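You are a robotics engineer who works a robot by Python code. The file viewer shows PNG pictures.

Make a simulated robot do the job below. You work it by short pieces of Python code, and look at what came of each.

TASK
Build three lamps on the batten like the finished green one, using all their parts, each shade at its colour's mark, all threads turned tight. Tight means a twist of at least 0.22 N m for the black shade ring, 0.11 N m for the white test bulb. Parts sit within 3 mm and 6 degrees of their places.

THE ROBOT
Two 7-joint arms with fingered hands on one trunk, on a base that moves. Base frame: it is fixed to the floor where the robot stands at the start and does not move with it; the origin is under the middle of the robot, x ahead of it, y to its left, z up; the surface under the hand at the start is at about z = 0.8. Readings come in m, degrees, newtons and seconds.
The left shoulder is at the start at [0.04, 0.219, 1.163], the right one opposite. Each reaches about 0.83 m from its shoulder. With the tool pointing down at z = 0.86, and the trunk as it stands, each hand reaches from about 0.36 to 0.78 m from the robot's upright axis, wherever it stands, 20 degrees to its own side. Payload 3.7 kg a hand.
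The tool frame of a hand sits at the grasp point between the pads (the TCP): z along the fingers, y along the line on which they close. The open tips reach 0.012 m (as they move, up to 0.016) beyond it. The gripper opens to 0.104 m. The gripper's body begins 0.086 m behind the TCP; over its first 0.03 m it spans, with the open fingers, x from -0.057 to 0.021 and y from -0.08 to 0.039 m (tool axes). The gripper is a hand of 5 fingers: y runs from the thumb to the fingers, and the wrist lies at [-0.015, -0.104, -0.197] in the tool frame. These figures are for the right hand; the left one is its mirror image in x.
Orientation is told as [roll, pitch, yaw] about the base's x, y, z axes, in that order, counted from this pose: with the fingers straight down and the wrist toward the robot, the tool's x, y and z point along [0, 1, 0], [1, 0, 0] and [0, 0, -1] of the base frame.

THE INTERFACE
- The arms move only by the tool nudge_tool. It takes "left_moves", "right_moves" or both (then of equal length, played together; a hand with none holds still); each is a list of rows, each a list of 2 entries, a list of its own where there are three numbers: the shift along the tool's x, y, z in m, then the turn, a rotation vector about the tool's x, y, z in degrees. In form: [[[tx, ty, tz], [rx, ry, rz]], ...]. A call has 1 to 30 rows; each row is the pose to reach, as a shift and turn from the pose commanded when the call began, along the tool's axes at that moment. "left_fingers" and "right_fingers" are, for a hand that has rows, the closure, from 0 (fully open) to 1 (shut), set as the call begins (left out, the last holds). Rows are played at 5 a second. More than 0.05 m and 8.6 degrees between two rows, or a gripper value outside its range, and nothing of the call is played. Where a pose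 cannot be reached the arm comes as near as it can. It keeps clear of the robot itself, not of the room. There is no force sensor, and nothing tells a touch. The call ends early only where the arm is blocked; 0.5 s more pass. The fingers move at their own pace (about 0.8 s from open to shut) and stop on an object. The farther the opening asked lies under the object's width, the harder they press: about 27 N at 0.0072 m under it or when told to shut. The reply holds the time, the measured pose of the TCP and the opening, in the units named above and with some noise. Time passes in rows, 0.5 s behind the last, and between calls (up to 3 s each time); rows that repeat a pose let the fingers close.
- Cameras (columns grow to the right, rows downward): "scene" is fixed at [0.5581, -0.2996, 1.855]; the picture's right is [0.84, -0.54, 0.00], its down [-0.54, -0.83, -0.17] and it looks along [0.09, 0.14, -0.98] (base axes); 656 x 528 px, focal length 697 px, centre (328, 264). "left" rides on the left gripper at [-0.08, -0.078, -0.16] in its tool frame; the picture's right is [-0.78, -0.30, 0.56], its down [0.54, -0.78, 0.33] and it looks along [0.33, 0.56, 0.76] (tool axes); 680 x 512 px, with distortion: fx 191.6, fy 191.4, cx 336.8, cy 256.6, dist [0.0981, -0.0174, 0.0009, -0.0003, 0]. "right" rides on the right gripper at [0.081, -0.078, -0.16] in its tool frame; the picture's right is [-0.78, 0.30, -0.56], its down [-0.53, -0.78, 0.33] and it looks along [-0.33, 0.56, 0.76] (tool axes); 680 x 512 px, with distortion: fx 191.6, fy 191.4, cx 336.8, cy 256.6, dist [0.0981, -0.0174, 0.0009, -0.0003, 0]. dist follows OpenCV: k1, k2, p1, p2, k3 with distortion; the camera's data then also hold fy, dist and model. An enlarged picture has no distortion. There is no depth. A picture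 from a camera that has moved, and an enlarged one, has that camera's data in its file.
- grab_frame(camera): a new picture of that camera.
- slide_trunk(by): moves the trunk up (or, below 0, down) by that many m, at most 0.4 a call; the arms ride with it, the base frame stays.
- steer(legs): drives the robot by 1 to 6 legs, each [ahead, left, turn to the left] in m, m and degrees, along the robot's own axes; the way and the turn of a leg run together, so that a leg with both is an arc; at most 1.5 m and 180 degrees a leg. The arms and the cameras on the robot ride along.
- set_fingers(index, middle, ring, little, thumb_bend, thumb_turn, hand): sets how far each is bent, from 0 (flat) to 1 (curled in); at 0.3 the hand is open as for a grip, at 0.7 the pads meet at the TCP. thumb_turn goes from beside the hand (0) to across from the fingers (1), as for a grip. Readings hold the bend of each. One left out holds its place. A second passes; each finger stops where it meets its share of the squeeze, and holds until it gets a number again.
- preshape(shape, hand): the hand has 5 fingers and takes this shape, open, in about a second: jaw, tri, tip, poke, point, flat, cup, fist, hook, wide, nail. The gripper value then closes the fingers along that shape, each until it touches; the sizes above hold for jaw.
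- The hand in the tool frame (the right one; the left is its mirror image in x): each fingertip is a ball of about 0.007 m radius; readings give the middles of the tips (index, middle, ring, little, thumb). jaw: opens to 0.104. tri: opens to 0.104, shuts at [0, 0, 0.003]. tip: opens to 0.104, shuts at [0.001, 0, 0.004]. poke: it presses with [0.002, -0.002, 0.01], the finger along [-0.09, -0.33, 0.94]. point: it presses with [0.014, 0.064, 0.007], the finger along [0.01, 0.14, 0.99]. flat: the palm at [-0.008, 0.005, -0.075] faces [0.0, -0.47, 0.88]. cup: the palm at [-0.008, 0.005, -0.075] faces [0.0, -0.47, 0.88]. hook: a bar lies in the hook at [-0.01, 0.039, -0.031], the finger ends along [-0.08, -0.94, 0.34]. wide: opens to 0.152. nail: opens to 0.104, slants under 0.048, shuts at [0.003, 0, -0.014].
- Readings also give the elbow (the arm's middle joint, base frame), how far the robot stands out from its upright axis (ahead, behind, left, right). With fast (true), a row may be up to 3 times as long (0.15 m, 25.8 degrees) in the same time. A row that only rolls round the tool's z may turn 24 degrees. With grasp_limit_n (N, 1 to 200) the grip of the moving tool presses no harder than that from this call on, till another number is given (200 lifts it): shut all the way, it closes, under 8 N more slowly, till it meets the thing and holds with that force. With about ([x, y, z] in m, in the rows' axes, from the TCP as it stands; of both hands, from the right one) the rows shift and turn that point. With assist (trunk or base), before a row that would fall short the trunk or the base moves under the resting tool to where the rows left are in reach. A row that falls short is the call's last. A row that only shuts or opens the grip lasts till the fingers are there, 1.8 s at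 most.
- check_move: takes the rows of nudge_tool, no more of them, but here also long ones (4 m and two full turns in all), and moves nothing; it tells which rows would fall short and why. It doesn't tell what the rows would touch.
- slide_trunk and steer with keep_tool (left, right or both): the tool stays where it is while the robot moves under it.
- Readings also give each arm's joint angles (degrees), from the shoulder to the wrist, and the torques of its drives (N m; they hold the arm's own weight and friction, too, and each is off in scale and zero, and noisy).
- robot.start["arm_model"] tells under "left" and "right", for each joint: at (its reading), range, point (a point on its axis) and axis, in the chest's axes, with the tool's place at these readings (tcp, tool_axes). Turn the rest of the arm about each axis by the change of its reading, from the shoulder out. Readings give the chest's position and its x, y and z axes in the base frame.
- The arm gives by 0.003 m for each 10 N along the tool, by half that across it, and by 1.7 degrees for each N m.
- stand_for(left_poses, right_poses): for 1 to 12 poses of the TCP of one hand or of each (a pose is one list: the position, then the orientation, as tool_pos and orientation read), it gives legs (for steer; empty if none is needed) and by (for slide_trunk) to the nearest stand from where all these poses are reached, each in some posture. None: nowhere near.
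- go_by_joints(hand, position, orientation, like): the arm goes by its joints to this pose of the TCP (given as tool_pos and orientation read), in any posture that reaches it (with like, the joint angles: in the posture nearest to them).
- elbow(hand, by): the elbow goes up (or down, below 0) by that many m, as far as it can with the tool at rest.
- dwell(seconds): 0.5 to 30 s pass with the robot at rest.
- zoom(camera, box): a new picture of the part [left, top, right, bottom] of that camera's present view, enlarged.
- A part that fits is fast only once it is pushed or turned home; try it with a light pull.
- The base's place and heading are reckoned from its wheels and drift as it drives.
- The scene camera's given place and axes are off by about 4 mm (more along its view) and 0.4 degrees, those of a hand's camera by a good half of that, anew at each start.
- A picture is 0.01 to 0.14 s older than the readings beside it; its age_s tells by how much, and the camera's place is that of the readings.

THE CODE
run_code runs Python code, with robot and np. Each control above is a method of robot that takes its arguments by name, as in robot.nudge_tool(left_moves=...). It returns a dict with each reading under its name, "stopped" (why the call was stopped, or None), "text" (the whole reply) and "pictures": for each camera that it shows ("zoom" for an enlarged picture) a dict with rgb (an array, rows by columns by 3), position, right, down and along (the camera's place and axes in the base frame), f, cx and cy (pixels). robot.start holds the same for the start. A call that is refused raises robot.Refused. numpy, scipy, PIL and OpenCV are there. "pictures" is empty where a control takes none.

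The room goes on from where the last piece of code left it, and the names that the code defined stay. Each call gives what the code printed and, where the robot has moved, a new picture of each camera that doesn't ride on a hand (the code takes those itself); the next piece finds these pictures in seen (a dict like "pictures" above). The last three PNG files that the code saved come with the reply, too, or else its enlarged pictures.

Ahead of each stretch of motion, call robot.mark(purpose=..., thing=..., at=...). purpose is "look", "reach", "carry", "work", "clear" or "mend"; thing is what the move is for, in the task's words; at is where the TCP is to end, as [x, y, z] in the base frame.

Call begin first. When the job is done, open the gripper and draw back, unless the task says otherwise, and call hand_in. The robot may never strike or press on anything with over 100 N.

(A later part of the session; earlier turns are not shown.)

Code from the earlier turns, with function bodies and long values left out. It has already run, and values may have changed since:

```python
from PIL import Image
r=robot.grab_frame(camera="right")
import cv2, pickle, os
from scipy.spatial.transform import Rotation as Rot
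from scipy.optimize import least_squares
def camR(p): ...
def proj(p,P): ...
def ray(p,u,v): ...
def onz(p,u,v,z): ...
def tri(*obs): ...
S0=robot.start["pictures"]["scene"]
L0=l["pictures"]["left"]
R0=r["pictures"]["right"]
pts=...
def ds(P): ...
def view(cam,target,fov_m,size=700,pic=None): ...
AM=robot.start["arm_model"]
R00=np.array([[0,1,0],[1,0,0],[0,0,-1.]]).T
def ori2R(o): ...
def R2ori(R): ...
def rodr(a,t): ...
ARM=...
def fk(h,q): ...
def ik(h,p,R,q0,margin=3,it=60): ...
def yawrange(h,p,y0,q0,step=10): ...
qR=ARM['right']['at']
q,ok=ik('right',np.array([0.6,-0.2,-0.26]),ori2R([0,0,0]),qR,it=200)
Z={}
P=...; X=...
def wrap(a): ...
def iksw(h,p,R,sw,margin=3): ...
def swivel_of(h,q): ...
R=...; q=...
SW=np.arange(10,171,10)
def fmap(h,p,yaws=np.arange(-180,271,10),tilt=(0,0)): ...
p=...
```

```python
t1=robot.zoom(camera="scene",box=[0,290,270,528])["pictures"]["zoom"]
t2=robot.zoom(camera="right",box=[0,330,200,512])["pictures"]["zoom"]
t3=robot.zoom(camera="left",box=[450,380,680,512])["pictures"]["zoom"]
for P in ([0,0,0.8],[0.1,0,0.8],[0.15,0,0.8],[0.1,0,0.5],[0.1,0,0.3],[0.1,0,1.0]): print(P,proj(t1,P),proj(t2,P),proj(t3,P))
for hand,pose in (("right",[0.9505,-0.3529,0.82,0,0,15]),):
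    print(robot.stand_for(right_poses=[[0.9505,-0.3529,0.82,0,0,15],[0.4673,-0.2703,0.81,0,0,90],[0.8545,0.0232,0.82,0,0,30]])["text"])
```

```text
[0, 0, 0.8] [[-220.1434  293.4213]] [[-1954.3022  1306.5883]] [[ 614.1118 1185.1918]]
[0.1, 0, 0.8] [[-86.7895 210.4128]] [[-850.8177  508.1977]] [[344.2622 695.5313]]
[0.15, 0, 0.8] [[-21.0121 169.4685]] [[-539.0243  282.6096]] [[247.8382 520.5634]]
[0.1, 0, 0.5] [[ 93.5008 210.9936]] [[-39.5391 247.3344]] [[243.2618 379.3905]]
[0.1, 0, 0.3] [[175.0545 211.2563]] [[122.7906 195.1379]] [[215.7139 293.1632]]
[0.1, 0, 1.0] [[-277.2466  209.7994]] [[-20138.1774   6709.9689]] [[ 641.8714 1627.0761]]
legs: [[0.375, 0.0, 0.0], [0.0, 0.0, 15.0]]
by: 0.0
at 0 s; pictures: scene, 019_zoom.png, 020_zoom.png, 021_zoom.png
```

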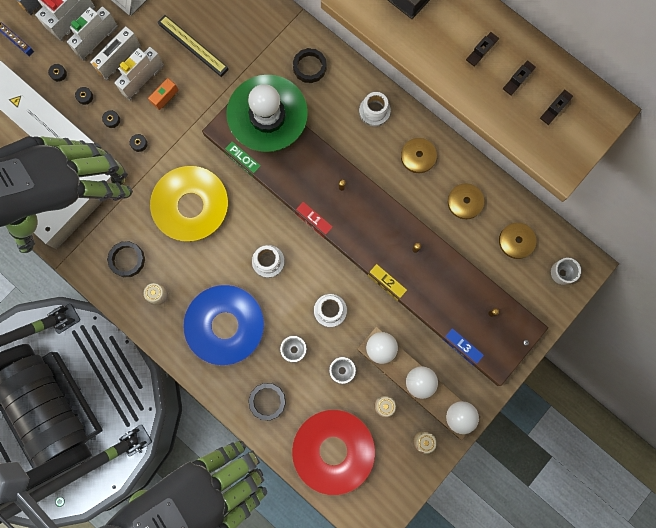

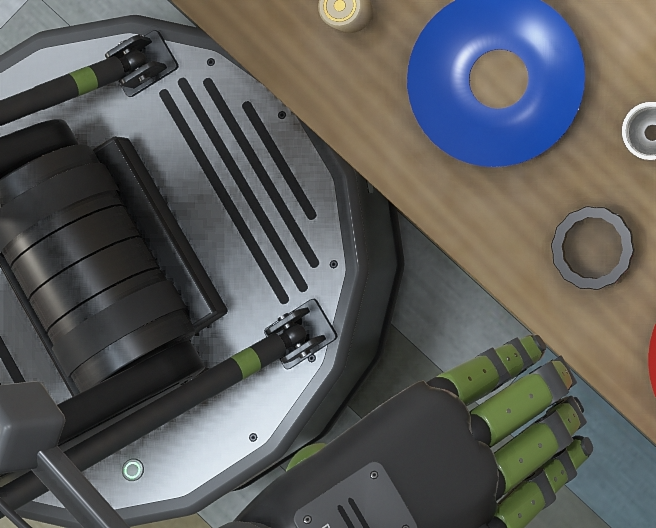

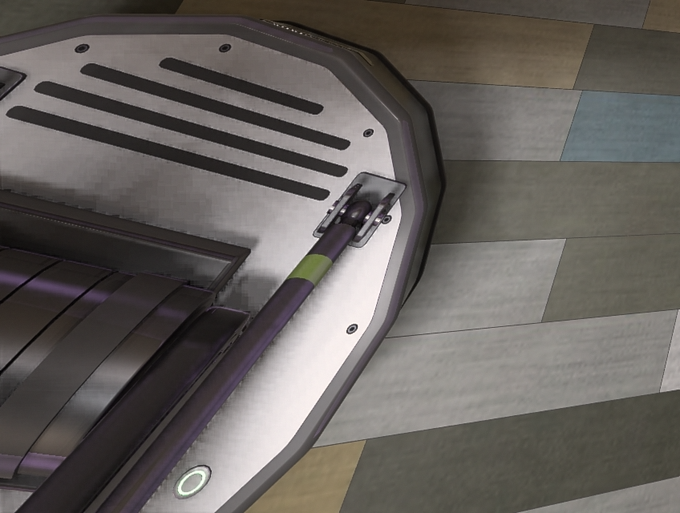

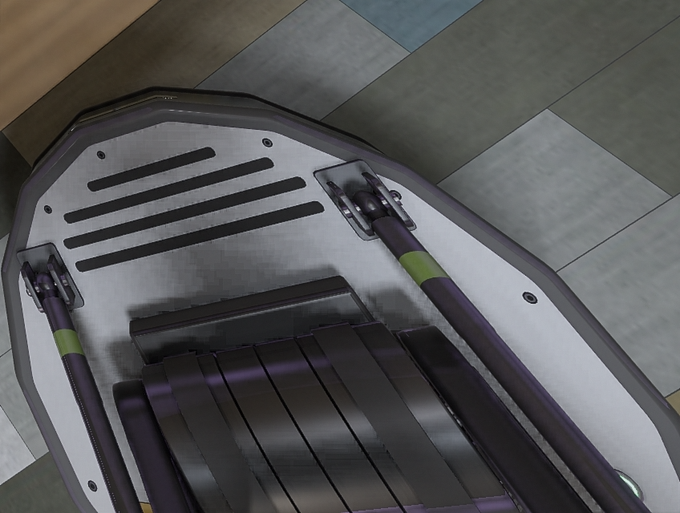

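```python
def vis(p,P):
    Q=(np.array(P)-p['position'])@camR(p).T
    if Q[2]<=0 or np.hypot(Q[0],Q[1])/Q[2]>1.9: return False
    u,v=proj(p,P)[0]; H,W=p['rgb'].shape[:2]; return 0<=u<W and 0<=v<H
for z in (0.7,0.8,0.9,1.0):
    print(z,[ (y,min([round(x,2) for x in np.arange(-0.1,0.4,0.01) if any(vis(p,[x,y,z]) for p in (S0,L0,R0))]+[9])) for y in (-0.15,-0.1,-0.05,0,0.05,0.1,0.15)])
rough={}
for k,(s,a,b) in pts.items(): rough[k]=tri((S0,*s),(L0,a[0]/2,a[1]/2),(R0,b[0]/2,b[1]/2))[0]
rough['ringC']=onz(S0,309,64,0.81); rough['bulb3']=onz(S0,462,418,0.858)
for k,v in rough.items(): print(k,ds(v))
```

```text
0.7 [(-0.15, np.float64(0.04)), (-0.1, np.float64(0.06)), (-0.05, np.float64(0.09)), (0, np.float64(0.12)), (0.05, np.float64(0.13)), (0.1, np.float64(0.14)), (0.15, np.float64(0.14))]
0.8 [(-0.15, np.float64(0.09)), (-0.1, np.float64(0.12)), (-0.05, np.float64(0.14)), (0, np.float64(0.17)), (0.05, np.float64(0.17)), (0.1, np.float64(0.17)), (0.15, np.float64(0.18))]
0.9 [(-0.15, np.float64(0.14)), (-0.1, np.float64(0.17)), (-0.05, np.float64(0.2)), (0, np.float64(0.21)), (0.05, np.float64(0.21)), (0.1, np.float64(0.21)), (0.15, np.float64(0.22))]
1.0 [(-0.15, np.float64(0.2)), (-0.1, np.float64(0.22)), (-0.05, np.float64(0.24)), (0, np.float64(0.25)), (0.05, np.float64(0.25)), (0.1, np.float64(0.25)), (0.15, np.float64(0.26))]
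stud1 [ 0.696 -0.256  0.843]
stud2 [ 0.696 -0.404  0.844]
stud3 [ 0.696 -0.552  0.845]
rose1 [ 0.818 -0.31   0.808]
rose2 [ 0.811 -0.413  0.807]
rose3 [ 0.814 -0.513  0.807]
shellA [ 0.535 -0.246  0.833]
shellB [ 0.541 -0.367  0.832]
shellC [ 0.829 -0.208  0.833]
cupA [ 0.461 -0.366  0.828]
cupB [ 0.485 -0.44   0.828]
cupC [ 0.82  -0.596  0.826]
insA [ 0.386 -0.154  0.829]
insB [ 0.488 -0.521  0.833]
insC [ 0.486 -0.596  0.834]
ringA [ 0.394 -0.08   0.809]
ringB [ 0.377 -0.386  0.815]
yellow [ 0.522 -0.094  0.8  ]
blue [ 0.419 -0.262  0.798]
red [ 0.388 -0.507  0.802]
bulb1 [ 0.545 -0.461  0.859]
bulb2 [ 0.546 -0.535  0.858]
ringC [ 0.818 -0.081  0.81 ]
bulb3 [ 0.547 -0.609  0.858]
at 0 s; pictures: none, as the robot has not moved
```

```python
print(r["text"]); print(r.keys())
def mkrow(p0,R0_,p,R):
    return [[float(x) for x in R0_.T@(np.array(p)-p0)],[float(x) for x in Rot.from_matrix(R0_.T@R).as_rotvec(degrees=True)]]
st=robot.start
CMD={h:(np.array(st[h+'_tool_pos']),ori2R(st[h+'_orientation'])) for h in ('left','right')}
def chk(h,poses):
    rows=[mkrow(*CMD[h],p[:3],ori2R(p[3:])) for p in poses]
    try: return robot.check_move(**{h+'_moves':rows})
    except robot.Refused as e: return {'text':'refused '+str(e)}
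o=chk('right',[[0.35,-0.1,0.9,0,0,90],[0.3,-0.0,0.8,0,0,110]]+[[x,0,0.8,0,0,110] for x in np.arange(0.28,0.05,-0.02)])
print(o['text']); print(o.keys())
```

```text
taken
dict_keys(['stopped', 'text', 'taken', 'pictures'])
right hand would fall short: row 1, 2, 3, 4, 5, 6, 7, 8, 9, 10, 11, 12, 13, 14 (row 1: joint 1, 7 at its end (1 is at the shoulder); short by 0.113 m and 36.0 degrees; the last pose is in reach with the trunk moved by 0.05 m; with assist the robot looks for a place from which the rows are in reach)
right fingertips at the last pose, as now bent (base frame): [[0.034, 0.051, 0.798], [0.05, 0.058, 0.797], [0.065, 0.064, 0.801], [0.08, 0.067, 0.82], [0.08, -0.056, 0.799]]
dict_keys(['stopped', 'text', 'right hand would fall short', 'right fingertips at the last pose, as now bent (base frame)', 'pictures'])
at 0 s; pictures: scene
```

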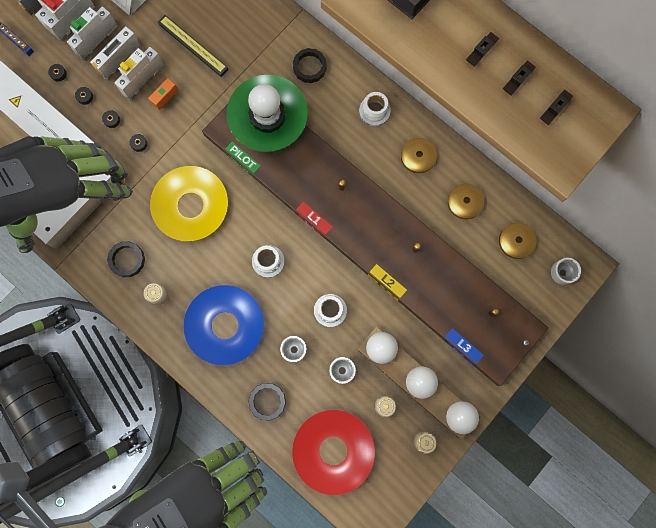

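```python
for z in (0.7,0.8,0.9):
  for x in (0.2,0.15,0.1,0.05,0.0,-0.05):
    o=robot.stand_for(right_poses=[[x,0,z,0,0,110]])
    o2=chk('right',[[x,0,z,0,0,110]])
    print(z,x,o['text'].replace('\n',' '),'|',o2['text'].split('\n')[0][:260])
```

```text
0.7 0.2 legs: [] by: 0.0 | right hand would fall short: row 1 (row 1: joint 4 at its end (1 is at the shoulder); short by 0.405 m and 82.0 degrees; another posture of the arm reaches the last pose; with assist the robot looks for a place from which the rows are in reach)
0.7 0.15 legs: [] by: 0.0 | right hand would fall short: row 1 (row 1: joint 4 at its end (1 is at the shoulder); short by 0.447 m and 88.0 degrees; another posture of the arm reaches the last pose; with assist the robot looks for a place from which the rows are in reach)
0.7 0.1 legs: [] by: 0.0 | right hand would fall short: row 1 (row 1: joint 4 at its end (1 is at the shoulder); short by 0.481 m and 91.0 degrees; another posture of the arm reaches the last pose; with assist the robot looks for a place from which the rows are in reach)
0.7 0.05 legs: [] by: 0.0 | right hand would fall short: row 1 (row 1: joint 4 at its end (1 is at the shoulder); short by 0.515 m and 93.0 degrees; another posture of the arm reaches the last pose; with assist the robot looks for a place from which the rows are in reach)
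0.7 0.0 legs: [] by: 0.0 | right hand would fall short: row 1 (row 1: joint 4 at its end (1 is at the shoulder); short by 0.547 m and 94.0 degrees; the last pose is in reach with the trunk moved by 0.05 m; with assist the robot looks for a place from which the rows are in reach)
0.7 -0.05 legs: [[-0.075, 0.0, 0.0]] by: 0.0 | right hand would fall short: row 1 (row 1: joint 4 at its end (1 is at the shoulder); short by 0.582 m and 95.0 degrees; no clear posture reaches the last pose from here; it does with the base 0.0 m ahead and 0.1 to the left; it does with the tool turned by [-
0.8 0.2 legs: [] by: 0.0 | right hand would fall short: row 1 (row 1: joint 4 at its end (1 is at the shoulder); short by 0.337 m and 79.0 degrees; another posture of the arm reaches the last pose; with assist the robot looks for a place from which the rows are in reach)
0.8 0.15 legs: [] by: 0.0 | right hand would fall short: row 1 (row 1: joint 4 at its end (1 is at the shoulder); short by 0.382 m and 86.0 degrees; another posture of the arm reaches the last pose; with assist the robot looks for a place from which the rows are in reach)
0.8 0.1 legs: [] by: 0.0 | right hand would fall short: row 1 (row 1: joint 4 at its end (1 is at the shoulder); short by 0.419 m and 89.0 degrees; another posture of the arm reaches the last pose; with assist the robot looks for a place from which the rows are in reach)
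0.8 0.05 legs: [[-0.075, 0.0, 0.0]] by: 0.0 | right hand would fall short: row 1 (row 1: joint 4 at its end (1 is at the shoulder); short by 0.454 m and 91.0 degrees; the last pose is in reach with the trunk moved by 0.05 m; with assist the robot looks for a place from which the rows are in reach)
0.8 0.0 legs: [[-0.15, 0.0, 0.0]] by: 0.0 | right hand would fall short: row 1 (row 1: joint 4 at its end (1 is at the shoulder); short by 0.491 m and 93.0 degrees; no clear posture reaches the last pose from here; it does with the base -0.1 m ahead and 0.0 to the left; it does with the tool turned by [
0.8 -0.05 legs: [[-0.15, 0.0, 0.0]] by: 0.0 | right hand would fall short: row 1 (row 1: joint 4 at its end (1 is at the shoulder); short by 0.527 m and 95.0 degrees; no clear posture reaches the last pose from here; it does with the base 0.1 m ahead and 0.0 to the left and the trunk moved by -0.3; with a
0.9 0.2 legs: [] by: 0.0 | right hand would fall short: row 1 (row 1: joint 4 at its end (1 is at the shoulder); short by 0.272 m and 73.0 degrees; another posture of the arm reaches the last pose; with assist the robot looks for a place from which the rows are in reach)
0.9 0.15 legs: [[-0.075, 0.0, 0.0]] by: 0.0 | right hand would fall short: row 1 (row 1: joint 4 at its end (1 is at the shoulder); short by 0.323 m and 81.0 degrees; the last pose is in reach with the trunk moved by 0.05 m; with assist the robot looks for a place from which the rows are in reach)
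0.9 0.1 legs: [[-0.075, 0.0, 0.0]] by: 0.0 | right hand would fall short: row 1 (row 1: joint 4 at its end (1 is at the shoulder); short by 0.365 m and 86.0 degrees; no clear posture reaches the last pose from here; it does with the base -0.1 m ahead and 0.0 to the left; it does with the tool turned by [
0.9 0.05 legs: [[-0.075, -0.075, 0.0]] by: 0.0 | right hand would fall short: row 1 (row 1: joint 4 at its end (1 is at the shoulder); short by 0.403 m and 89.0 degrees; no clear posture reaches the last pose from here; it does with the base -0.1 m ahead and 0.0 to the left and the trunk moved by -0.3; with 
0.9 0.0 legs: [[-0.15, -0.075, 0.0]] by: 0.0 | right hand would fall short: row 1 (row 1: joint 4 at its end (1 is at the shoulder); short by 0.443 m and 91.0 degrees; no clear posture reaches the last pose from here; it does with the base 0.2 m ahead and 0.0 to the left; with assist the robot looks for a 
0.9 -0.05 legs: [[0.15, 0.0, 0.0]] by: 0.0 | right hand would fall short: row 1 (row 1: joint 4 at its end (1 is at the shoulder); short by 0.483 m and 93.0 degrees; no clear posture reaches the last pose from here; it does with the base 0.1 m ahead and 0.0 to the left and the trunk moved by -0.3; with a
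at 0 s; pictures: scene
```

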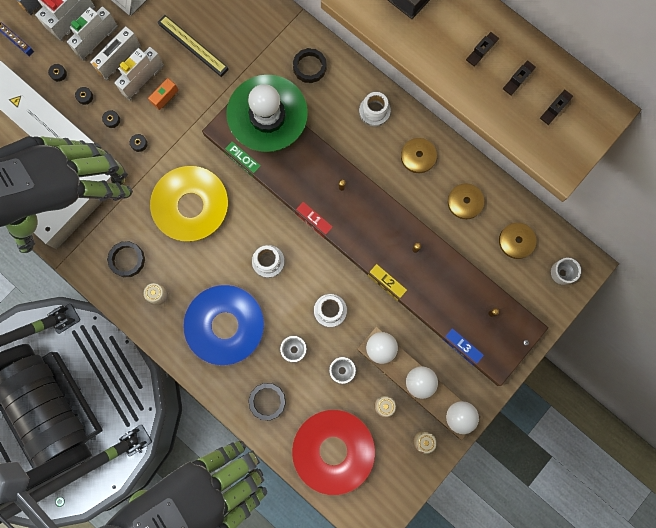

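```python
SW2=np.array([30,45,60,75,90,105])
YW=np.arange(-100,201,15)
def feas(h,p,yaw,mg=8,q4min=28):
    o=iksw(h,p,ori2R([0,0,yaw]),SW2)
    if o is None: return False
    q,m,e=o
    ok=(m>mg)&(q[:,:,1]<85)&(q[:,:,3]>q4min)
    return ok.any()
items={k:ds(v) for k,v in rough.items()}
import itertools,time
def evalstand(d0,s0,hd,dz,names):
    c,s=np.cos(np.radians(hd)),np.sin(np.radians(hd)); out={}
    for k in names:
        d,s_,z=items[k]
        if k.startswith('stud'): z=0.88
        v=np.array([d-d0,s_-s0]); p=np.array([c*v[0]+s*v[1],-s*v[0]+c*v[1],z-(1.163+dz)])
        ys=[y for y in YW if feas('right',p,y-hd)]
        out[k]=(int(min(ys)),int(max(ys)),len(ys)) if ys else None
    return out
names=['stud1','stud3','rose1','rose3','shellC','cupC','ringC','ringA','insA','yellow','blue','ringB','red']
t=time.time()
for d0,s0,hd,dz in [(0.13,-0.15,0,0),(0.13,-0.15,0,-0.1),(0.16,-0.13,0,-0.05),(0.16,-0.13,0,-0.1),(0.2,-0.13,0,-0.05),(0.16,-0.2,0,-0.05),(0.13,-0.2,15,-0.08),(0.16,-0.13,-15,-0.08),(0.18,-0.08,-15,-0.05)]:
    print(d0,s0,hd,dz,evalstand(d0,s0,hd,dz,names))
print(time.time()-t)
```

```text
0.13 -0.15 0 0 {'stud1': (-100, 110, 15), 'stud3': (-100, 65, 12), 'rose1': (-40, 35, 6), 'rose3': (-55, 5, 5), 'shellC': (-10, 20, 3), 'cupC': None, 'ringC': None, 'ringA': (-10, 200, 15), 'insA': (-100, 200, 16), 'yellow': (-70, 200, 19), 'blue': (-100, 200, 15), 'ringB': (-100, 200, 10), 'red': (-100, 200, 14)}
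0.13 -0.15 0 -0.1 {'stud1': (-70, 125, 14), 'stud3': (-100, 80, 13), 'rose1': (-55, 50, 8), 'rose3': (-70, 20, 7), 'shellC': (-25, 35, 5), 'cupC': (-55, -10, 4), 'ringC': None, 'ringA': (-25, 200, 16), 'insA': (-100, 200, 9), 'yellow': (-55, 200, 18), 'blue': (-100, 200, 10), 'ringB': (95, 200, 8), 'red': (50, 200, 11)}
0.16 -0.13 0 -0.05 {'stud1': (-70, 140, 15), 'stud3': (-100, 80, 13), 'rose1': (-70, 50, 9), 'rose3': (-70, 35, 8), 'shellC': (-40, 50, 7), 'cupC': (-70, 5, 6), 'ringC': (-10, 50, 5), 'ringA': (-10, 200, 11), 'insA': (-100, 200, 11), 'yellow': (-100, 200, 21), 'blue': (-100, 200, 11), 'ringB': (95, 200, 8), 'red': (35, 200, 12)}
0.16 -0.13 0 -0.1 {'stud1': (-70, 140, 15), 'stud3': (-100, 80, 13), 'rose1': (-70, 65, 10), 'rose3': (-85, 35, 9), 'shellC': (-55, 50, 8), 'cupC': (-70, 5, 6), 'ringC': (-10, 50, 5), 'ringA': (-10, 200, 10), 'insA': (-100, 200, 8), 'yellow': (-40, 200, 17), 'blue': (-100, 200, 9), 'ringB': (110, 200, 7), 'red': (50, 200, 9)}
0.2 -0.13 0 -0.05 {'stud1': (-70, 170, 17), 'stud3': (-100, 110, 15), 'rose1': (-85, 80, 12), 'rose3': (-100, 50, 11), 'shellC': (-70, 80, 11), 'cupC': (-85, 20, 8), 'ringC': (-25, 65, 7), 'ringA': (110, 200, 7), 'insA': (-100, 200, 7), 'yellow': (-100, 200, 21), 'blue': (-100, 200, 8), 'ringB': (140, 170, 3), 'red': (35, 200, 11)}
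0.16 -0.2 0 -0.05 {'stud1': (-70, 140, 15), 'stud3': (-100, 110, 15), 'rose1': (-55, 65, 9), 'rose3': (-70, 50, 9), 'shellC': (-25, 50, 6), 'cupC': (-70, 20, 7), 'ringC': None, 'ringA': (20, 200, 13), 'insA': (5, 200, 9), 'yellow': (-25, 185, 15), 'blue': (-100, 200, 13), 'ringB': (125, 200, 6), 'red': (65, 200, 10)}
0.13 -0.2 15 -0.08 {'stud1': (-55, 155, 15), 'stud3': (-100, 110, 15), 'rose1': (-70, 80, 11), 'rose3': (-100, 50, 11), 'shellC': (-55, 65, 9), 'cupC': (-85, 35, 9), 'ringC': (-10, 50, 5), 'ringA': (-100, 200, 18), 'insA': (-100, 200, 10), 'yellow': (-40, 200, 17), 'blue': (-100, 200, 9), 'ringB': (170, 185, 2), 'red': (80, 170, 6)}
0.16 -0.13 -15 -0.08 {'stud1': (-85, 95, 13), 'stud3': (-100, 50, 11), 'rose1': (-40, 20, 5), 'rose3': (-40, -10, 3), 'shellC': (5, 5, 1), 'cupC': None, 'ringC': None, 'ringA': (5, 185, 13), 'insA': (-25, 200, 9), 'yellow': (-25, 170, 14), 'blue': (-100, 200, 12), 'ringB': (80, 200, 9), 'red': (-100, 200, 14)}
0.18 -0.08 -15 -0.05 {'stud1': (-85, 110, 14), 'stud3': (-100, 50, 11), 'rose1': (-55, 35, 7), 'rose3': (-40, -10, 3), 'shellC': (-25, 35, 5), 'cupC': None, 'ringC': None, 'ringA': (80, 200, 9), 'insA': (-100, 200, 11), 'yellow': (-55, 200, 18), 'blue': (-100, 200, 12), 'ringB': (65, 200, 10), 'red': (-100, 200, 15)}
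1.8736355304718018
at 0 s; pictures: none, as the robot has not moved
```

```python
from scipy.ndimage import map_coordinates, gaussian_filter
from PIL import ImageDraw
FULL={'scene':S0,'left':L0,'right':R0}
def refresh(*cams):
    for c in cams: FULL[c]=robot.grab_frame(camera=c)['pictures'][c]
def shot(cam,P,rad=0.04,minw=None):
    p=FULL[cam]; H,W=p['rgb'].shape[:2]
    dirs=np.array([[1,0,0],[-1,0,0],[0,1,0],[0,-1,0],[0,0,1],[0,0,-1],[.7,.7,0],[.7,-.7,0],[-.7,.7,0],[-.7,-.7,0]])*rad
    uv=proj(p,np.array(P)+dirs); lo=uv.min(0); hi=uv.max(0); c=(lo+hi)/2
    w=max((hi-lo)[0],(hi-lo)[1]*W/H,minw or W/6.); h=w*H/W
    w=min(w,W);h=min(h,H)
    c=np.clip(c,[w/2,h/2],[W-w/2,H-h/2])
    box=[int(round(c[0]-w/2)),int(round(c[1]-h/2)),int(round(c[0]+w/2)),int(round(c[1]+h/2))]
    z=robot.zoom(camera=cam,box=box)['pictures']['zoom']; z['cam']=cam
    return z
def sample(p,P):
    uv=proj(p,P.reshape(-1,3))-0.5
    m=uv.reshape(P.shape[:-1]+(2,)).astype(np.float32)
    return cv2.remap(p['rgb'],m[...,0],m[...,1],cv2.INTER_CUBIC,borderValue=(255,0,255))
def ortho(p,C,half=0.035,n=350):
    """top view on the plane z=C[2]; up = +x, left = +y"""
    g=(np.arange(n)+0.5-n/2)*2*half/n
    P=np.zeros((n,n,3)); P[...,0]=C[0]-g[:,None]; P[...,1]=C[1]-g[None,:]; P[...,2]=C[2]
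    return sample(p,P)
def upright(p,C,half=0.04,n=440,draw=None):
    """virtual camera looking at C, upright"""
    a=np.array(C)-p['position']; D=np.linalg.norm(a); a/=D
    rt=np.cross(a,[0,0,1.]) if abs(a[2])<0.97 else np.array([0,-1.,0])
    rt=rt-(rt@a)*a; rt/=np.linalg.norm(rt); dn=np.cross(a,rt)
    g=(np.arange(n)+0.5-n/2)*2*half/n
    P=np.array(C)+g[None,:,None]*rt+g[:,None,None]*dn
    v=dict(position=np.array(p['position']),right=rt,down=dn,along=a,f=D*n/2/half,cx=n/2,cy=n/2,rgb=sample(p,P))
    return v
def circ(C,r,n=90,a0=0,a1=360):
    t=np.radians(np.linspace(a0,a1,n)); return np.array(C)+r*np.stack([np.cos(t),np.sin(t),0*t],1)
def tile(ims,cols,name,labels=None):
    h=max(i.shape[0] for i in ims); w=max(i.shape[1] for i in ims); rows=(len(ims)+cols-1)//cols
    T=np.zeros((rows*h,cols*w,3),np.uint8)
    for k,i in enumerate(ims):
        T[k//cols*h:k//cols*h+i.shape[0],k%cols*w:k%cols*w+i.shape[1]]=i
        if labels: cv2.putText(T,labels[k],(k%cols*w+4,k//cols*h+16),cv2.FONT_HERSHEY_SIMPLEX,0.5,(255,255,255),1,cv2.LINE_AA)
    Image.fromarray(T).save(name)
rough['pilot']=onz(S0,267,113,0.87)
PIC0={}
t=time.time()
for k,P in rough.items():
    for c in ('scene','left','right'):
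        if vis(FULL[c],P): PIC0[k,c]=shot(c,P,0.07 if k in('yellow','blue','red','pilot') else 0.035)
print(time.time()-t,len(PIC0))
ks=['stud1','rose1','cupA','insB','shellA','ringB']
tile([upright(PIC0[k,c],rough[k]-[0,0,0.008],0.038,300)['rgb'] for c in ('scene','left','right') for k in ks],6,'a.png')
ks=['yellow','blue','red','pilot']
tile([upright(PIC0[k,c],rough[k]+[0,0,0.005],0.075,400)['rgb'] for c in ('scene','left','right') for k in ks],4,'b.png')
```

```text
37.93687605857849 75
at 0 s; pictures: a.png, b.png
```

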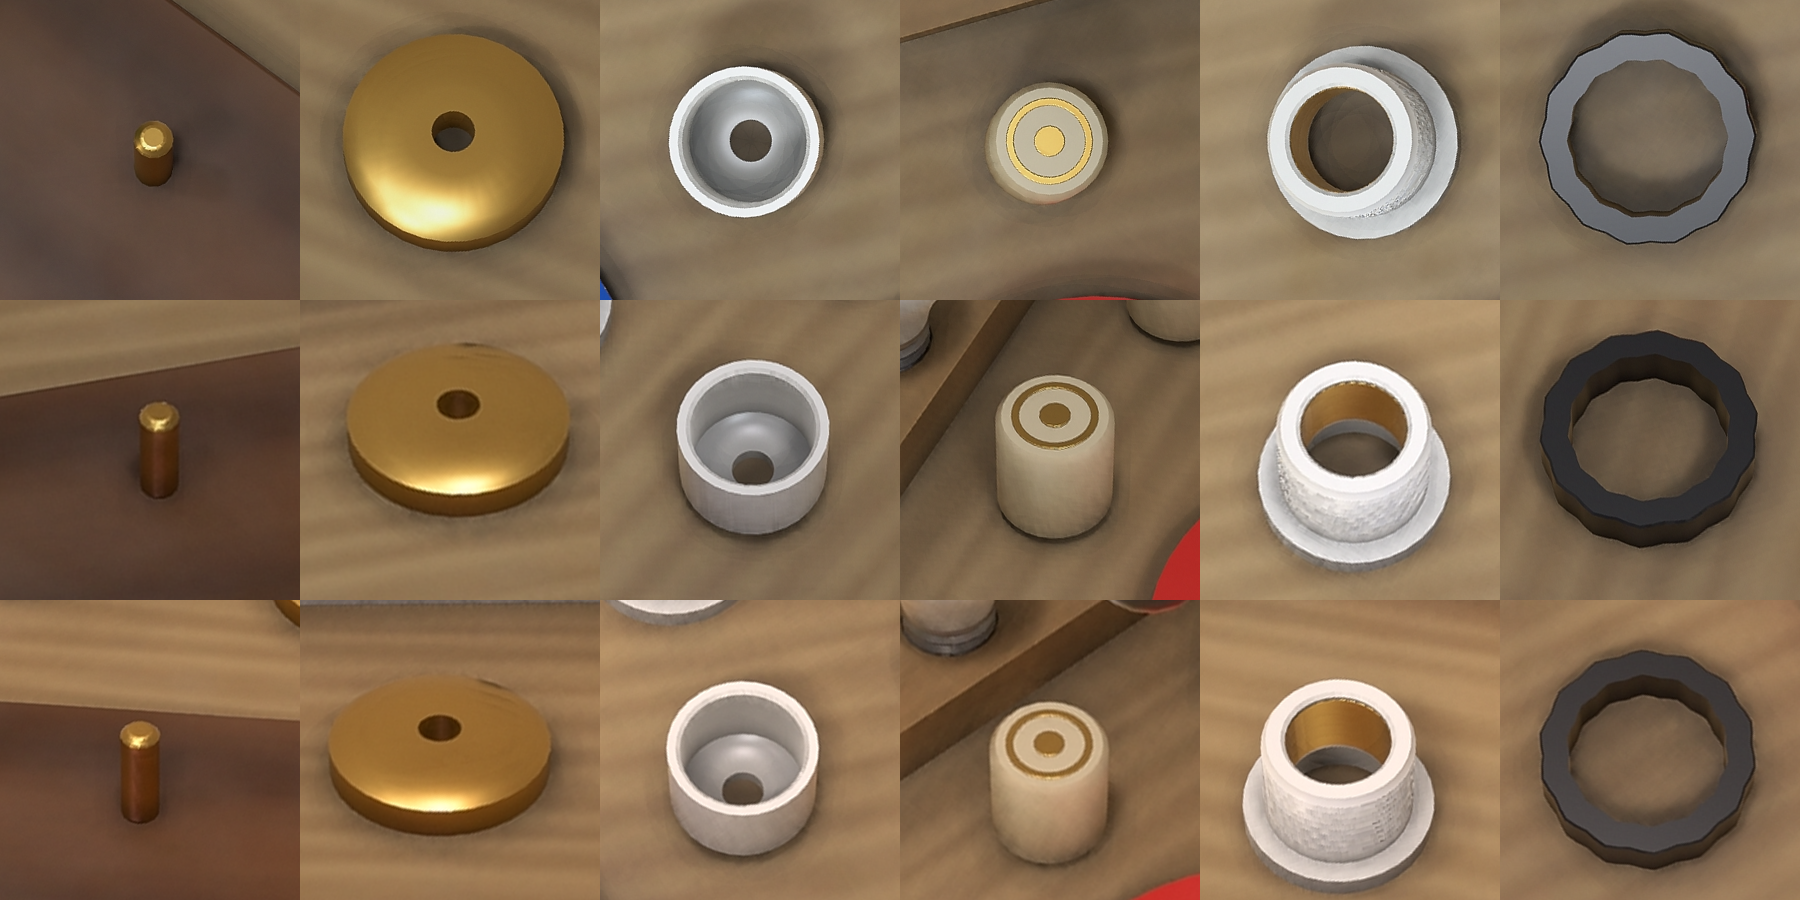

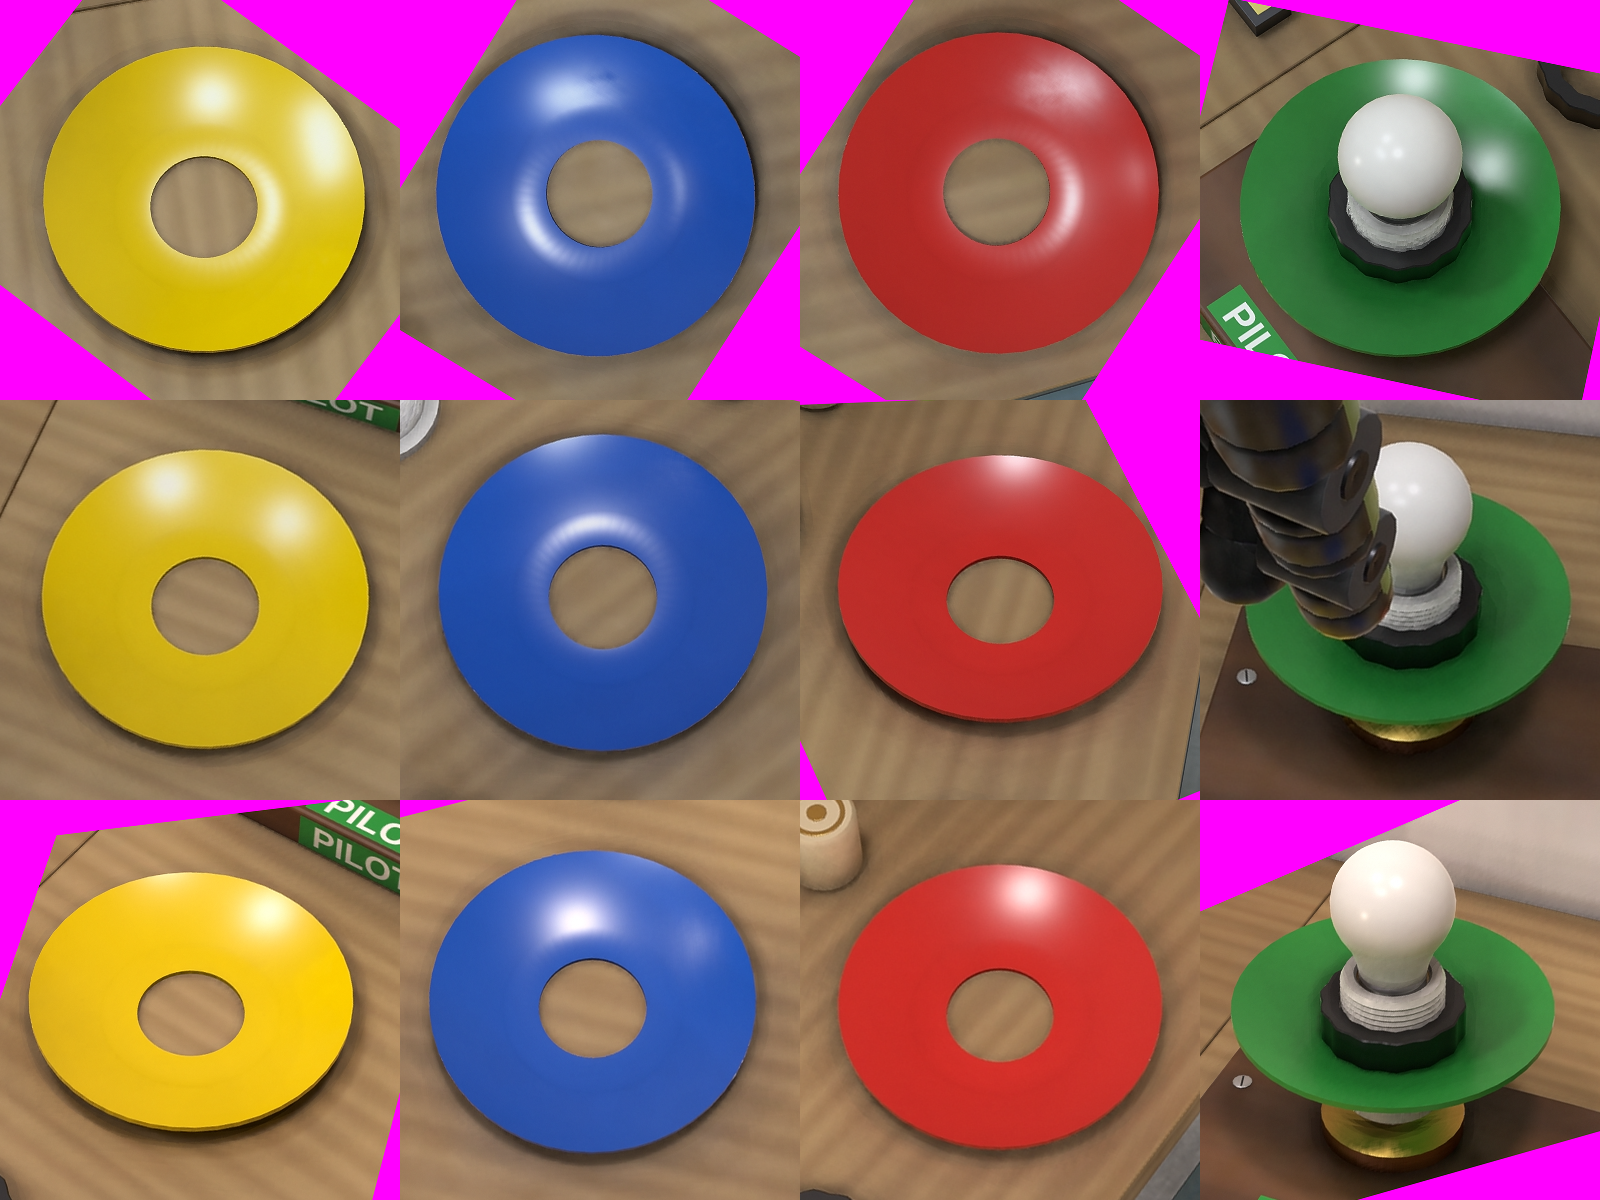

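```python
def fitc(p,C,r,search=0.004,dr=0.001,arc=None,res=0.0001,pol=0,mask=None,ret_all=False):
    """circle on plane z=C[2]. arc=(kind,halfwidth deg) near/far as seen from the camera, or (centre angle,halfwidth). pol=+1: brighter outside"""
    C=np.array(C,float); half=r+dr+search+0.002; res=max(res,half/260); n=int(2*half/res)
    im=ortho(p,C,half,n); res=2*half/n
    bad=(im[...,0]>250)&(im[...,1]<5)&(im[...,2]>250); bad=cv2.dilate(bad.astype(np.uint8),np.ones((11,11)))>0
    im=im.astype(np.float32); D=np.linalg.norm(C-p['position']); sig=max(1.0,0.6*D/p['f']/res)
    im=cv2.GaussianBlur(im,(0,0),sig); gy,gx=np.gradient(im,axis=(0,1)); gx[bad]=0; gy[bad]=0
    if arc is None: ang=np.linspace(0,360,72,endpoint=False)
    else:
        a0=arc[0]
        if isinstance(a0,str):
            v=p['position']-C; a0=np.degrees(np.arctan2(v[1],v[0]))+(0 if a0=='near' else 180)
        ang=a0+np.linspace(-arc[1],arc[1],48)
    t=np.radians(ang); ur=-np.cos(t); uc=-np.sin(t)
    def G(rr,cc,ur,uc):
        rr=rr.astype(np.float32); cc=cc.astype(np.float32); sh=rr.shape
        a=cv2.remap(gy,cc.reshape(-1,sh[-1]),rr.reshape(-1,sh[-1]),cv2.INTER_LINEAR).reshape(sh+(3,)); b=cv2.remap(gx,cc.reshape(-1,sh[-1]),rr.reshape(-1,sh[-1]),cv2.INTER_LINEAR).reshape(sh+(3,))
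        g=a*ur[...,None]+b*uc[...,None]
        m=np.linalg.norm(g,axis=-1)
        if pol: m=m*(g.sum(-1)*pol>0)
        return m
    c0=n/2-0.5; stp=max(1.5,sig*1.2); o=np.arange(-search/res,search/res+1e-6,stp); rs=np.arange((r-dr)/res,(r+dr)/res+1e-6,stp) if dr>stp*res/2 else np.array([r/res])
    best=None
    for R_ in rs:
        A,B=np.meshgrid(o,o,indexing='ij')
        s=np.sqrt(G(c0+A[...,None]+R_*ur,c0+B[...,None]+R_*uc,ur,uc)).mean(-1); i=np.unravel_index(s.argmax(),s.shape)
        if best is None or s[i]>best[0]: best=(s[i],c0+A[i],c0+B[i],R_)
    _,a,b,R_=best
    for w in (3.5*stp/1.5,2.5*stp/1.5):
        k=np.linspace(-w,w,21); g=G(a+(R_+k[None,:])*ur[:,None],b+(R_+k[None,:])*uc[:,None],ur[:,None],uc[:,None])
        j=g.argmax(1); good=(j>0)&(j<20)&(g.max(1)>0.25*np.median(g.max(1))); rr=R_+k[j]
        E=np.stack([a+rr*ur,b+rr*uc],1)[good]
        if len(E)<8: return None
        f=least_squares(lambda x:np.r_[np.hypot(E[:,0]-x[0],E[:,1]-x[1])-x[2],(x[2]-r/res)*(3 if dr==0 else 0.01)],[a,b,R_],loss='soft_l1',f_scale=0.5); a,b,R_=f.x
    e=np.hypot(E[:,0]-a,E[:,1]-b)-R_; keep=np.abs(e)<max(1.0,2.5*1.48*np.median(np.abs(e))); E=E[keep]
    W=np.c_[C[0]-(E[:,0]-c0)*res,C[1]-(E[:,1]-c0)*res,np.full(len(E),C[2])]
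    return dict(c=np.array([C[0]-(a-c0)*res,C[1]-(b-c0)*res,C[2]]),r=R_*res,rms=float(e[keep].std()*res),n=len(E),uv=proj(p,W),pic=p,W=W)
def showfit(fs,C,half,n=300,extra=()):
    v=upright(fs[0]['pic'] if isinstance(fs,list) else fs,C,half,n); im=v['rgb'].copy()
    if isinstance(fs,list):
        for f in fs:
            for u in proj(v,f['W']): cv2.circle(im,(int(u[0]*16-8),int(u[1]*16-8)),12,(255,0,0),-1,cv2.LINE_AA,4)
    for P in extra:
        for u in proj(v,P): cv2.circle(im,(int(u[0]*16-8),int(u[1]*16-8)),10,(0,255,0),-1,cv2.LINE_AA,4)
    return im
FE={'cup':(0.0163,1),'ins':(0.0108,1),'shell':(0.0138,1),'rose':(0.0053,1),'stud':(0.003,-1),'ring':(0.0203,1),'shade':(0.020,0)}
def kind(k):
    if k in('yellow','blue','red'): return 'shade'
    for x in ('cup','ins','shell','rose','stud','ring','bulb','pilot'):
        if k.startswith(x): return x
F0={}; ims=[];lab=[]
for (k,c),p in PIC0.items():
    kd=kind(k)
    if kd not in FE: continue
    f=fitc(p,rough[k],FE[kd][0],search=0.007 if kd!='stud' else 0.006,dr=0.0005,pol=FE[kd][1] if kd!='ring' else 0)
    if f is None: print('fail',k,c); continue
    F0[k,c]=f; ims.append(showfit([f],f['c'],FE[kd][0]*1.3+0.006,170)); lab.append('%s %s %.1f'%(k,c[0],f['r']*1000))
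tile(ims,9,'a.png',lab)
```

```text
at 0 s; pictures: a.png
```

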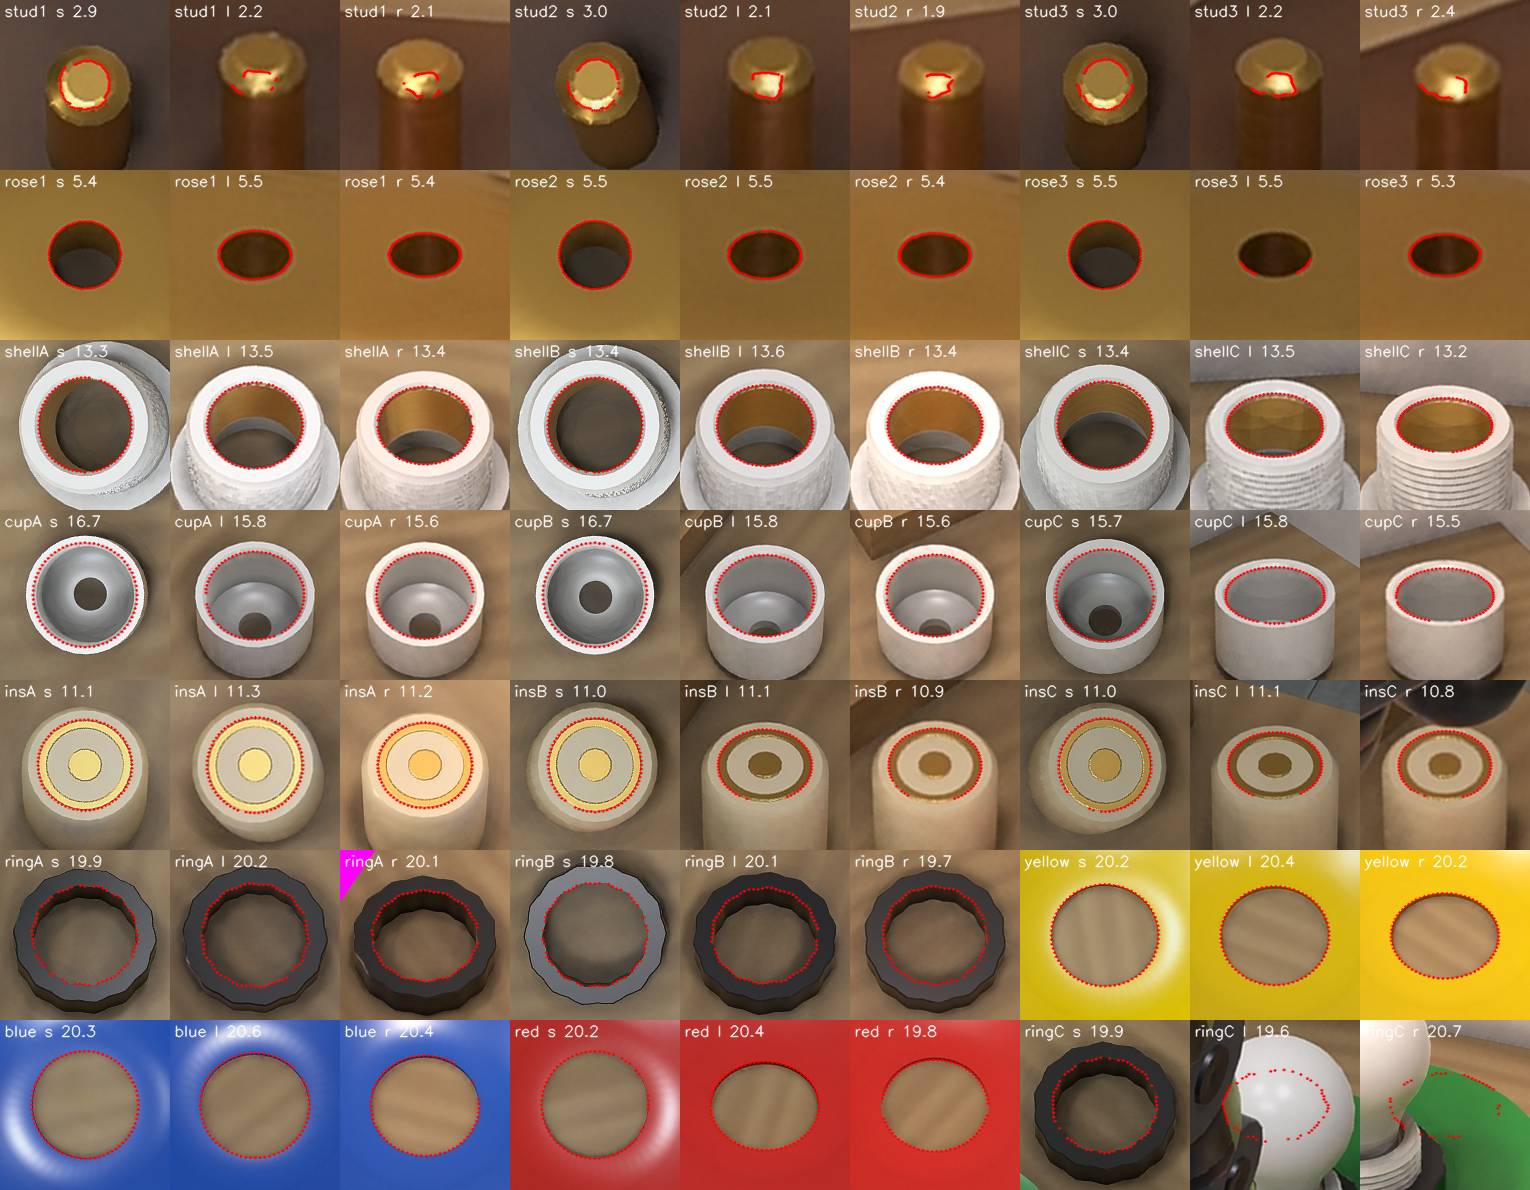

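```python
for k in ('stud1','stud2','stud3'):
    for c in ('scene','left','right'):
        f=fitc(PIC0[k,c],rough[k]-[0,0,0.001],0.005,search=0.007,dr=0,arc=('far',100),pol=-1 if (k,c)!=('stud3','right') else 0); F0[k,c]=f
tile([showfit([F0[k,c]],F0[k,c]['c'],0.012,170) for k in ('stud1','stud2','stud3') for c in ('scene','left','right')],9,'a.png')
for c in ('left','right'): F0.pop(('ringC',c),None)
def corr(p,x):
    """camera corrected by x = shift (camera axes, m) and turn (camera axes, rad)"""
    R=camR(p); q=dict(p); q['position']=np.array(p['position'])+R.T@x[:3]; R2=Rot.from_rotvec(x[3:6]).as_matrix().T@R
    q['right'],q['down'],q['along']=R2; return q
obs=[(k,c,f['pic'],proj(f['pic'],f['c'])[0]) for (k,c),f in F0.items() if f is not None]
keys=sorted({o[0] for o in obs}); kinds=sorted({kind(k) for k in keys}); cams=['scene','left','right']
def unpack(x):
    xy=x[:2*len(keys)].reshape(-1,2); zz=x[2*len(keys):2*len(keys)+len(kinds)]; cc=x[2*len(keys)+len(kinds):].reshape(3,6)
    return {k:np.r_[xy[i],zz[kinds.index(kind(k))]] for i,k in enumerate(keys)},dict(zip(cams,cc))
sg={'scene':np.r_[.003,.003,.006,[np.radians(.3)]*3],'left':np.r_[[.0015]*3,[np.radians(.22)]*3],'right':np.r_[[.0015]*3,[np.radians(.22)]*3]}
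def resid(x):
    P,cc=unpack(x); out=[]
    for k,c,p,uv in obs:
        q=corr(p,cc[c]); D=np.linalg.norm(P[k]-q['position'])
        out+=list((proj(q,P[k])[0]-uv)*D/p['f']/(0.0005 if kind(k) in('stud','ring','shade') else 0.00025))
    for c in cams: out+=list(cc[c]/sg[c])
    return np.array(out)
x0=np.r_[np.concatenate([rough[k][:2] for k in keys]),[np.mean([rough[k][2] for k in keys if kind(k)==kd]) for kd in kinds],np.zeros(18)]
f=least_squares(resid,x0,loss='soft_l1',x_scale=1e-3); P0,CC0=unpack(f.x)
print(np.sqrt(np.mean(resid(f.x)[:-18]**2)))
for c in cams: print(c,CC0[c][:3]*1000,np.degrees(CC0[c][3:]))
for k in keys: print(k,P0[k],ds(P0[k]))
cov=np.linalg.inv(f.jac.T@f.jac); print(np.sqrt(np.diag(cov))[[0,1,2*len(keys)]])
```

```text
0.11240690329791425
scene [-0.9608  1.3439 -3.1825] [-0.0079 -0.095  -0.047 ]
left [0.5689 0.6289 1.6368] [-0.254  -0.0164  0.0713]
right [ 1.0644 -0.6929 -0.765 ] [0.0623 0.1671 0.0653]
blue [ 0.4728 -0.1392  0.8022] [ 0.418 -0.262  0.802]
cupA [ 0.5413 -0.2272  0.8272] [ 0.46  -0.365  0.827]
cupB [ 0.585  -0.2925  0.8272] [ 0.484 -0.44   0.827]
cupC [ 0.9495 -0.3522  0.8272] [ 0.819 -0.595  0.827]
insA [ 0.4119 -0.0447  0.8342] [ 0.385 -0.154  0.834]
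insB [ 0.6091 -0.3699  0.8342] [ 0.487 -0.521  0.834]
insC [ 0.6289 -0.4438  0.8342] [ 0.486 -0.597  0.834]
red [ 0.5102 -0.3833  0.8022] [ 0.388 -0.507  0.802]
ringA [0.3995 0.0284 0.8143] [ 0.392 -0.08   0.814]
ringB [ 0.4673 -0.2702  0.8143] [ 0.377 -0.386  0.814]
ringC [0.8065 0.1423 0.8143] [ 0.815 -0.081  0.814]
rose1 [ 0.8697 -0.0774  0.812 ] [ 0.817 -0.309  0.812]
rose2 [ 0.8894 -0.179   0.812 ] [ 0.808 -0.412  0.812]
rose3 [ 0.9205 -0.2737  0.812 ] [ 0.812 -0.512  0.812]
shellA [ 0.5805 -0.0917  0.8331] [ 0.534 -0.245  0.833]
shellB [ 0.6193 -0.2072  0.8331] [ 0.54  -0.367  0.833]
shellC [0.8532 0.0228 0.8331] [ 0.828 -0.208  0.833]
stud1 [ 0.7363 -0.0588  0.8464] [ 0.693 -0.255  0.846]
stud2 [ 0.777  -0.201   0.8464] [ 0.694 -0.403  0.846]
stud3 [ 0.8178 -0.3432  0.8464] [ 0.695 -0.551  0.846]
yellow [0.5259 0.0499 0.8022] [ 0.52  -0.094  0.802]
[0.0019 0.0015 0.0042]
at 0 s; pictures: a.png
```

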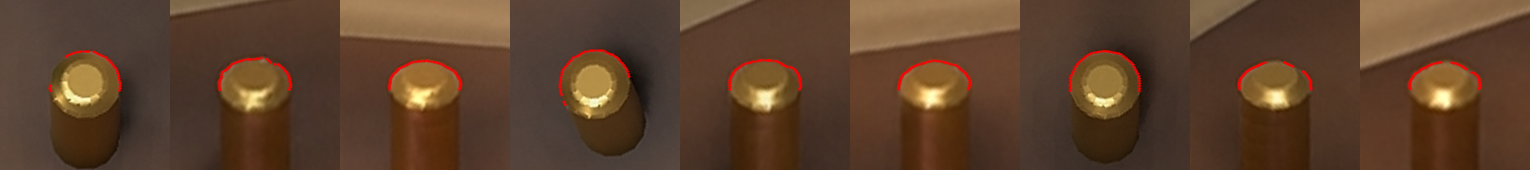

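```python
PC={kc:corr(p,CC0[kc[1]]) for kc,p in PIC0.items()}
def zfit(p,xy,r,z0,arc,dz=0.004,pol=0):
    """height of a circle of known centre and radius in an oblique view"""
    f=fitc(p,np.r_[xy[:2],z0],r,search=dz,dr=0,arc=arc,pol=pol)
    o,d=ray(p,*proj(p,f['c'])[0]); t=(np.array(xy[:2])-o[:2])@d[:2]/(d[:2]@d[:2]); P=o+t*d
    return round(P[2],4),round(np.linalg.norm(P[:2]-xy[:2])*1000,1),f
for k,r_ in (('cupA',0.019),('cupC',0.019),('rose1',0.028),('rose3',0.028),('shellC',0.024),('insB',0.0145)):
    print(k,[zfit(PC[k,c],P0[k],r_,0.800,('near',70),0.002)[:2] for c in ('left','right')])
for k in ('stud1','stud2','stud3'): print(k,[zfit(PC[k,c],P0[k],0.005,0.820,('near',80),0.003)[:2] for c in ('left','right')])
for k in ('yellow','blue','red'):
    fs=[fitc(PC[k,c],np.r_[P0[k][:2],0.812],0.06,search=0.003,dr=0.001,arc=('far',100)) for c in cams]
    print(k,[round(f['r'],4) for f in fs],tri(*[(f['pic'],*proj(f['pic'],f['c'])[0]) for f in fs]))
pil=P0['stud1']+(P0['stud1']-P0['stud2']); print('pilot',pil)
def ladder(p,xy,zs,half,zc,n=800,rr=0.0):
    v=upright(p,np.r_[xy[:2],zc],half,n); im=v['rgb'].copy(); return v,im
def overlay(p,xy,cs,half,zc,n=800):
    v=upright(p,np.r_[xy[:2],zc],half,n); im=v['rgb'].copy()
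    for r_,z in cs:
        for u in proj(v,circ(np.r_[xy[:2],z],r_,60)): cv2.circle(im,(int(u[0]*16-8),int(u[1]*16-8)),14,(255,0,0),-1,cv2.LINE_AA,4)
    return im
p=PC['pilot','right']
print('rim',zfit(p,pil,0.06,0.878,('far',120),0.006)[:2],'ring top',zfit(p,pil,0.0268,0.878,('near',120),0.006)[:2],'shell top',zfit(p,pil,0.0134,0.892,('near',80),0.006)[:2],'rose bottom',zfit(p,pil,0.028,0.82,('near',70),0.004)[:2])
tile([overlay(PC['pilot',c],pil,[(0.028,0.82),(0.06,0.877),(0.027,0.879),(0.0134,0.892)],0.07,0.875) for c in ('right','left')],2,'a.png')
tile([upright(PC[k,c],rough[k]-[0,0,0.015],0.045,400)['rgb'] for c in ('left','right') for k in ('bulb1','bulb2','bulb3')],3,'b.png')
```

```text
cupA [(np.float64(0.805), np.float64(0.0)), (np.float64(0.805), np.float64(0.0))]
cupC [(np.float64(0.8015), np.float64(0.4)), (np.float64(0.8017), np.float64(0.5))]
rose1 [(np.float64(0.8002), np.float64(0.0)), (np.float64(0.8002), np.float64(0.0))]
rose3 [(np.float64(0.8002), np.float64(0.0)), (np.float64(0.8002), np.float64(0.0))]
shellC [(np.float64(0.7992), np.float64(0.2)), (np.float64(0.8), np.float64(0.1))]
insB [(np.float64(0.803), np.float64(0.0)), (np.float64(0.8025), np.float64(0.0))]
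stud1 [(np.float64(0.82), np.float64(0.0)), (np.float64(0.82), np.float64(0.0))]
stud2 [(np.float64(0.82), np.float64(0.0)), (np.float64(0.82), np.float64(0.0))]
stud3 [(np.float64(0.82), np.float64(0.0)), (np.float64(0.8199), np.float64(0.0))]
yellow [np.float64(0.0601), np.float64(0.0603), np.float64(0.0603)] (array([0.5259, 0.0499, 0.8146]), [0.0, 0.0, 0.0])
blue [np.float64(0.0601), np.float64(0.0602), np.float64(0.0602)] (array([ 0.4728, -0.1392,  0.8148]), [0.0, 0.0, 0.0])
red [np.float64(0.0601), np.float64(0.0602), np.float64(0.0602)] (array([ 0.5103, -0.3834,  0.8148]), [0.1, 0.0, 0.1])
pilot [0.6957 0.0833 0.8464]
rim (np.float64(0.8808), np.float64(0.0)) ring top (np.float64(0.8818), np.float64(0.0)) shell top (np.float64(0.8943), np.float64(0.1)) rose bottom (np.float64(0.8219), np.float64(2.0))
at 0 s; pictures: a.png, b.png
```

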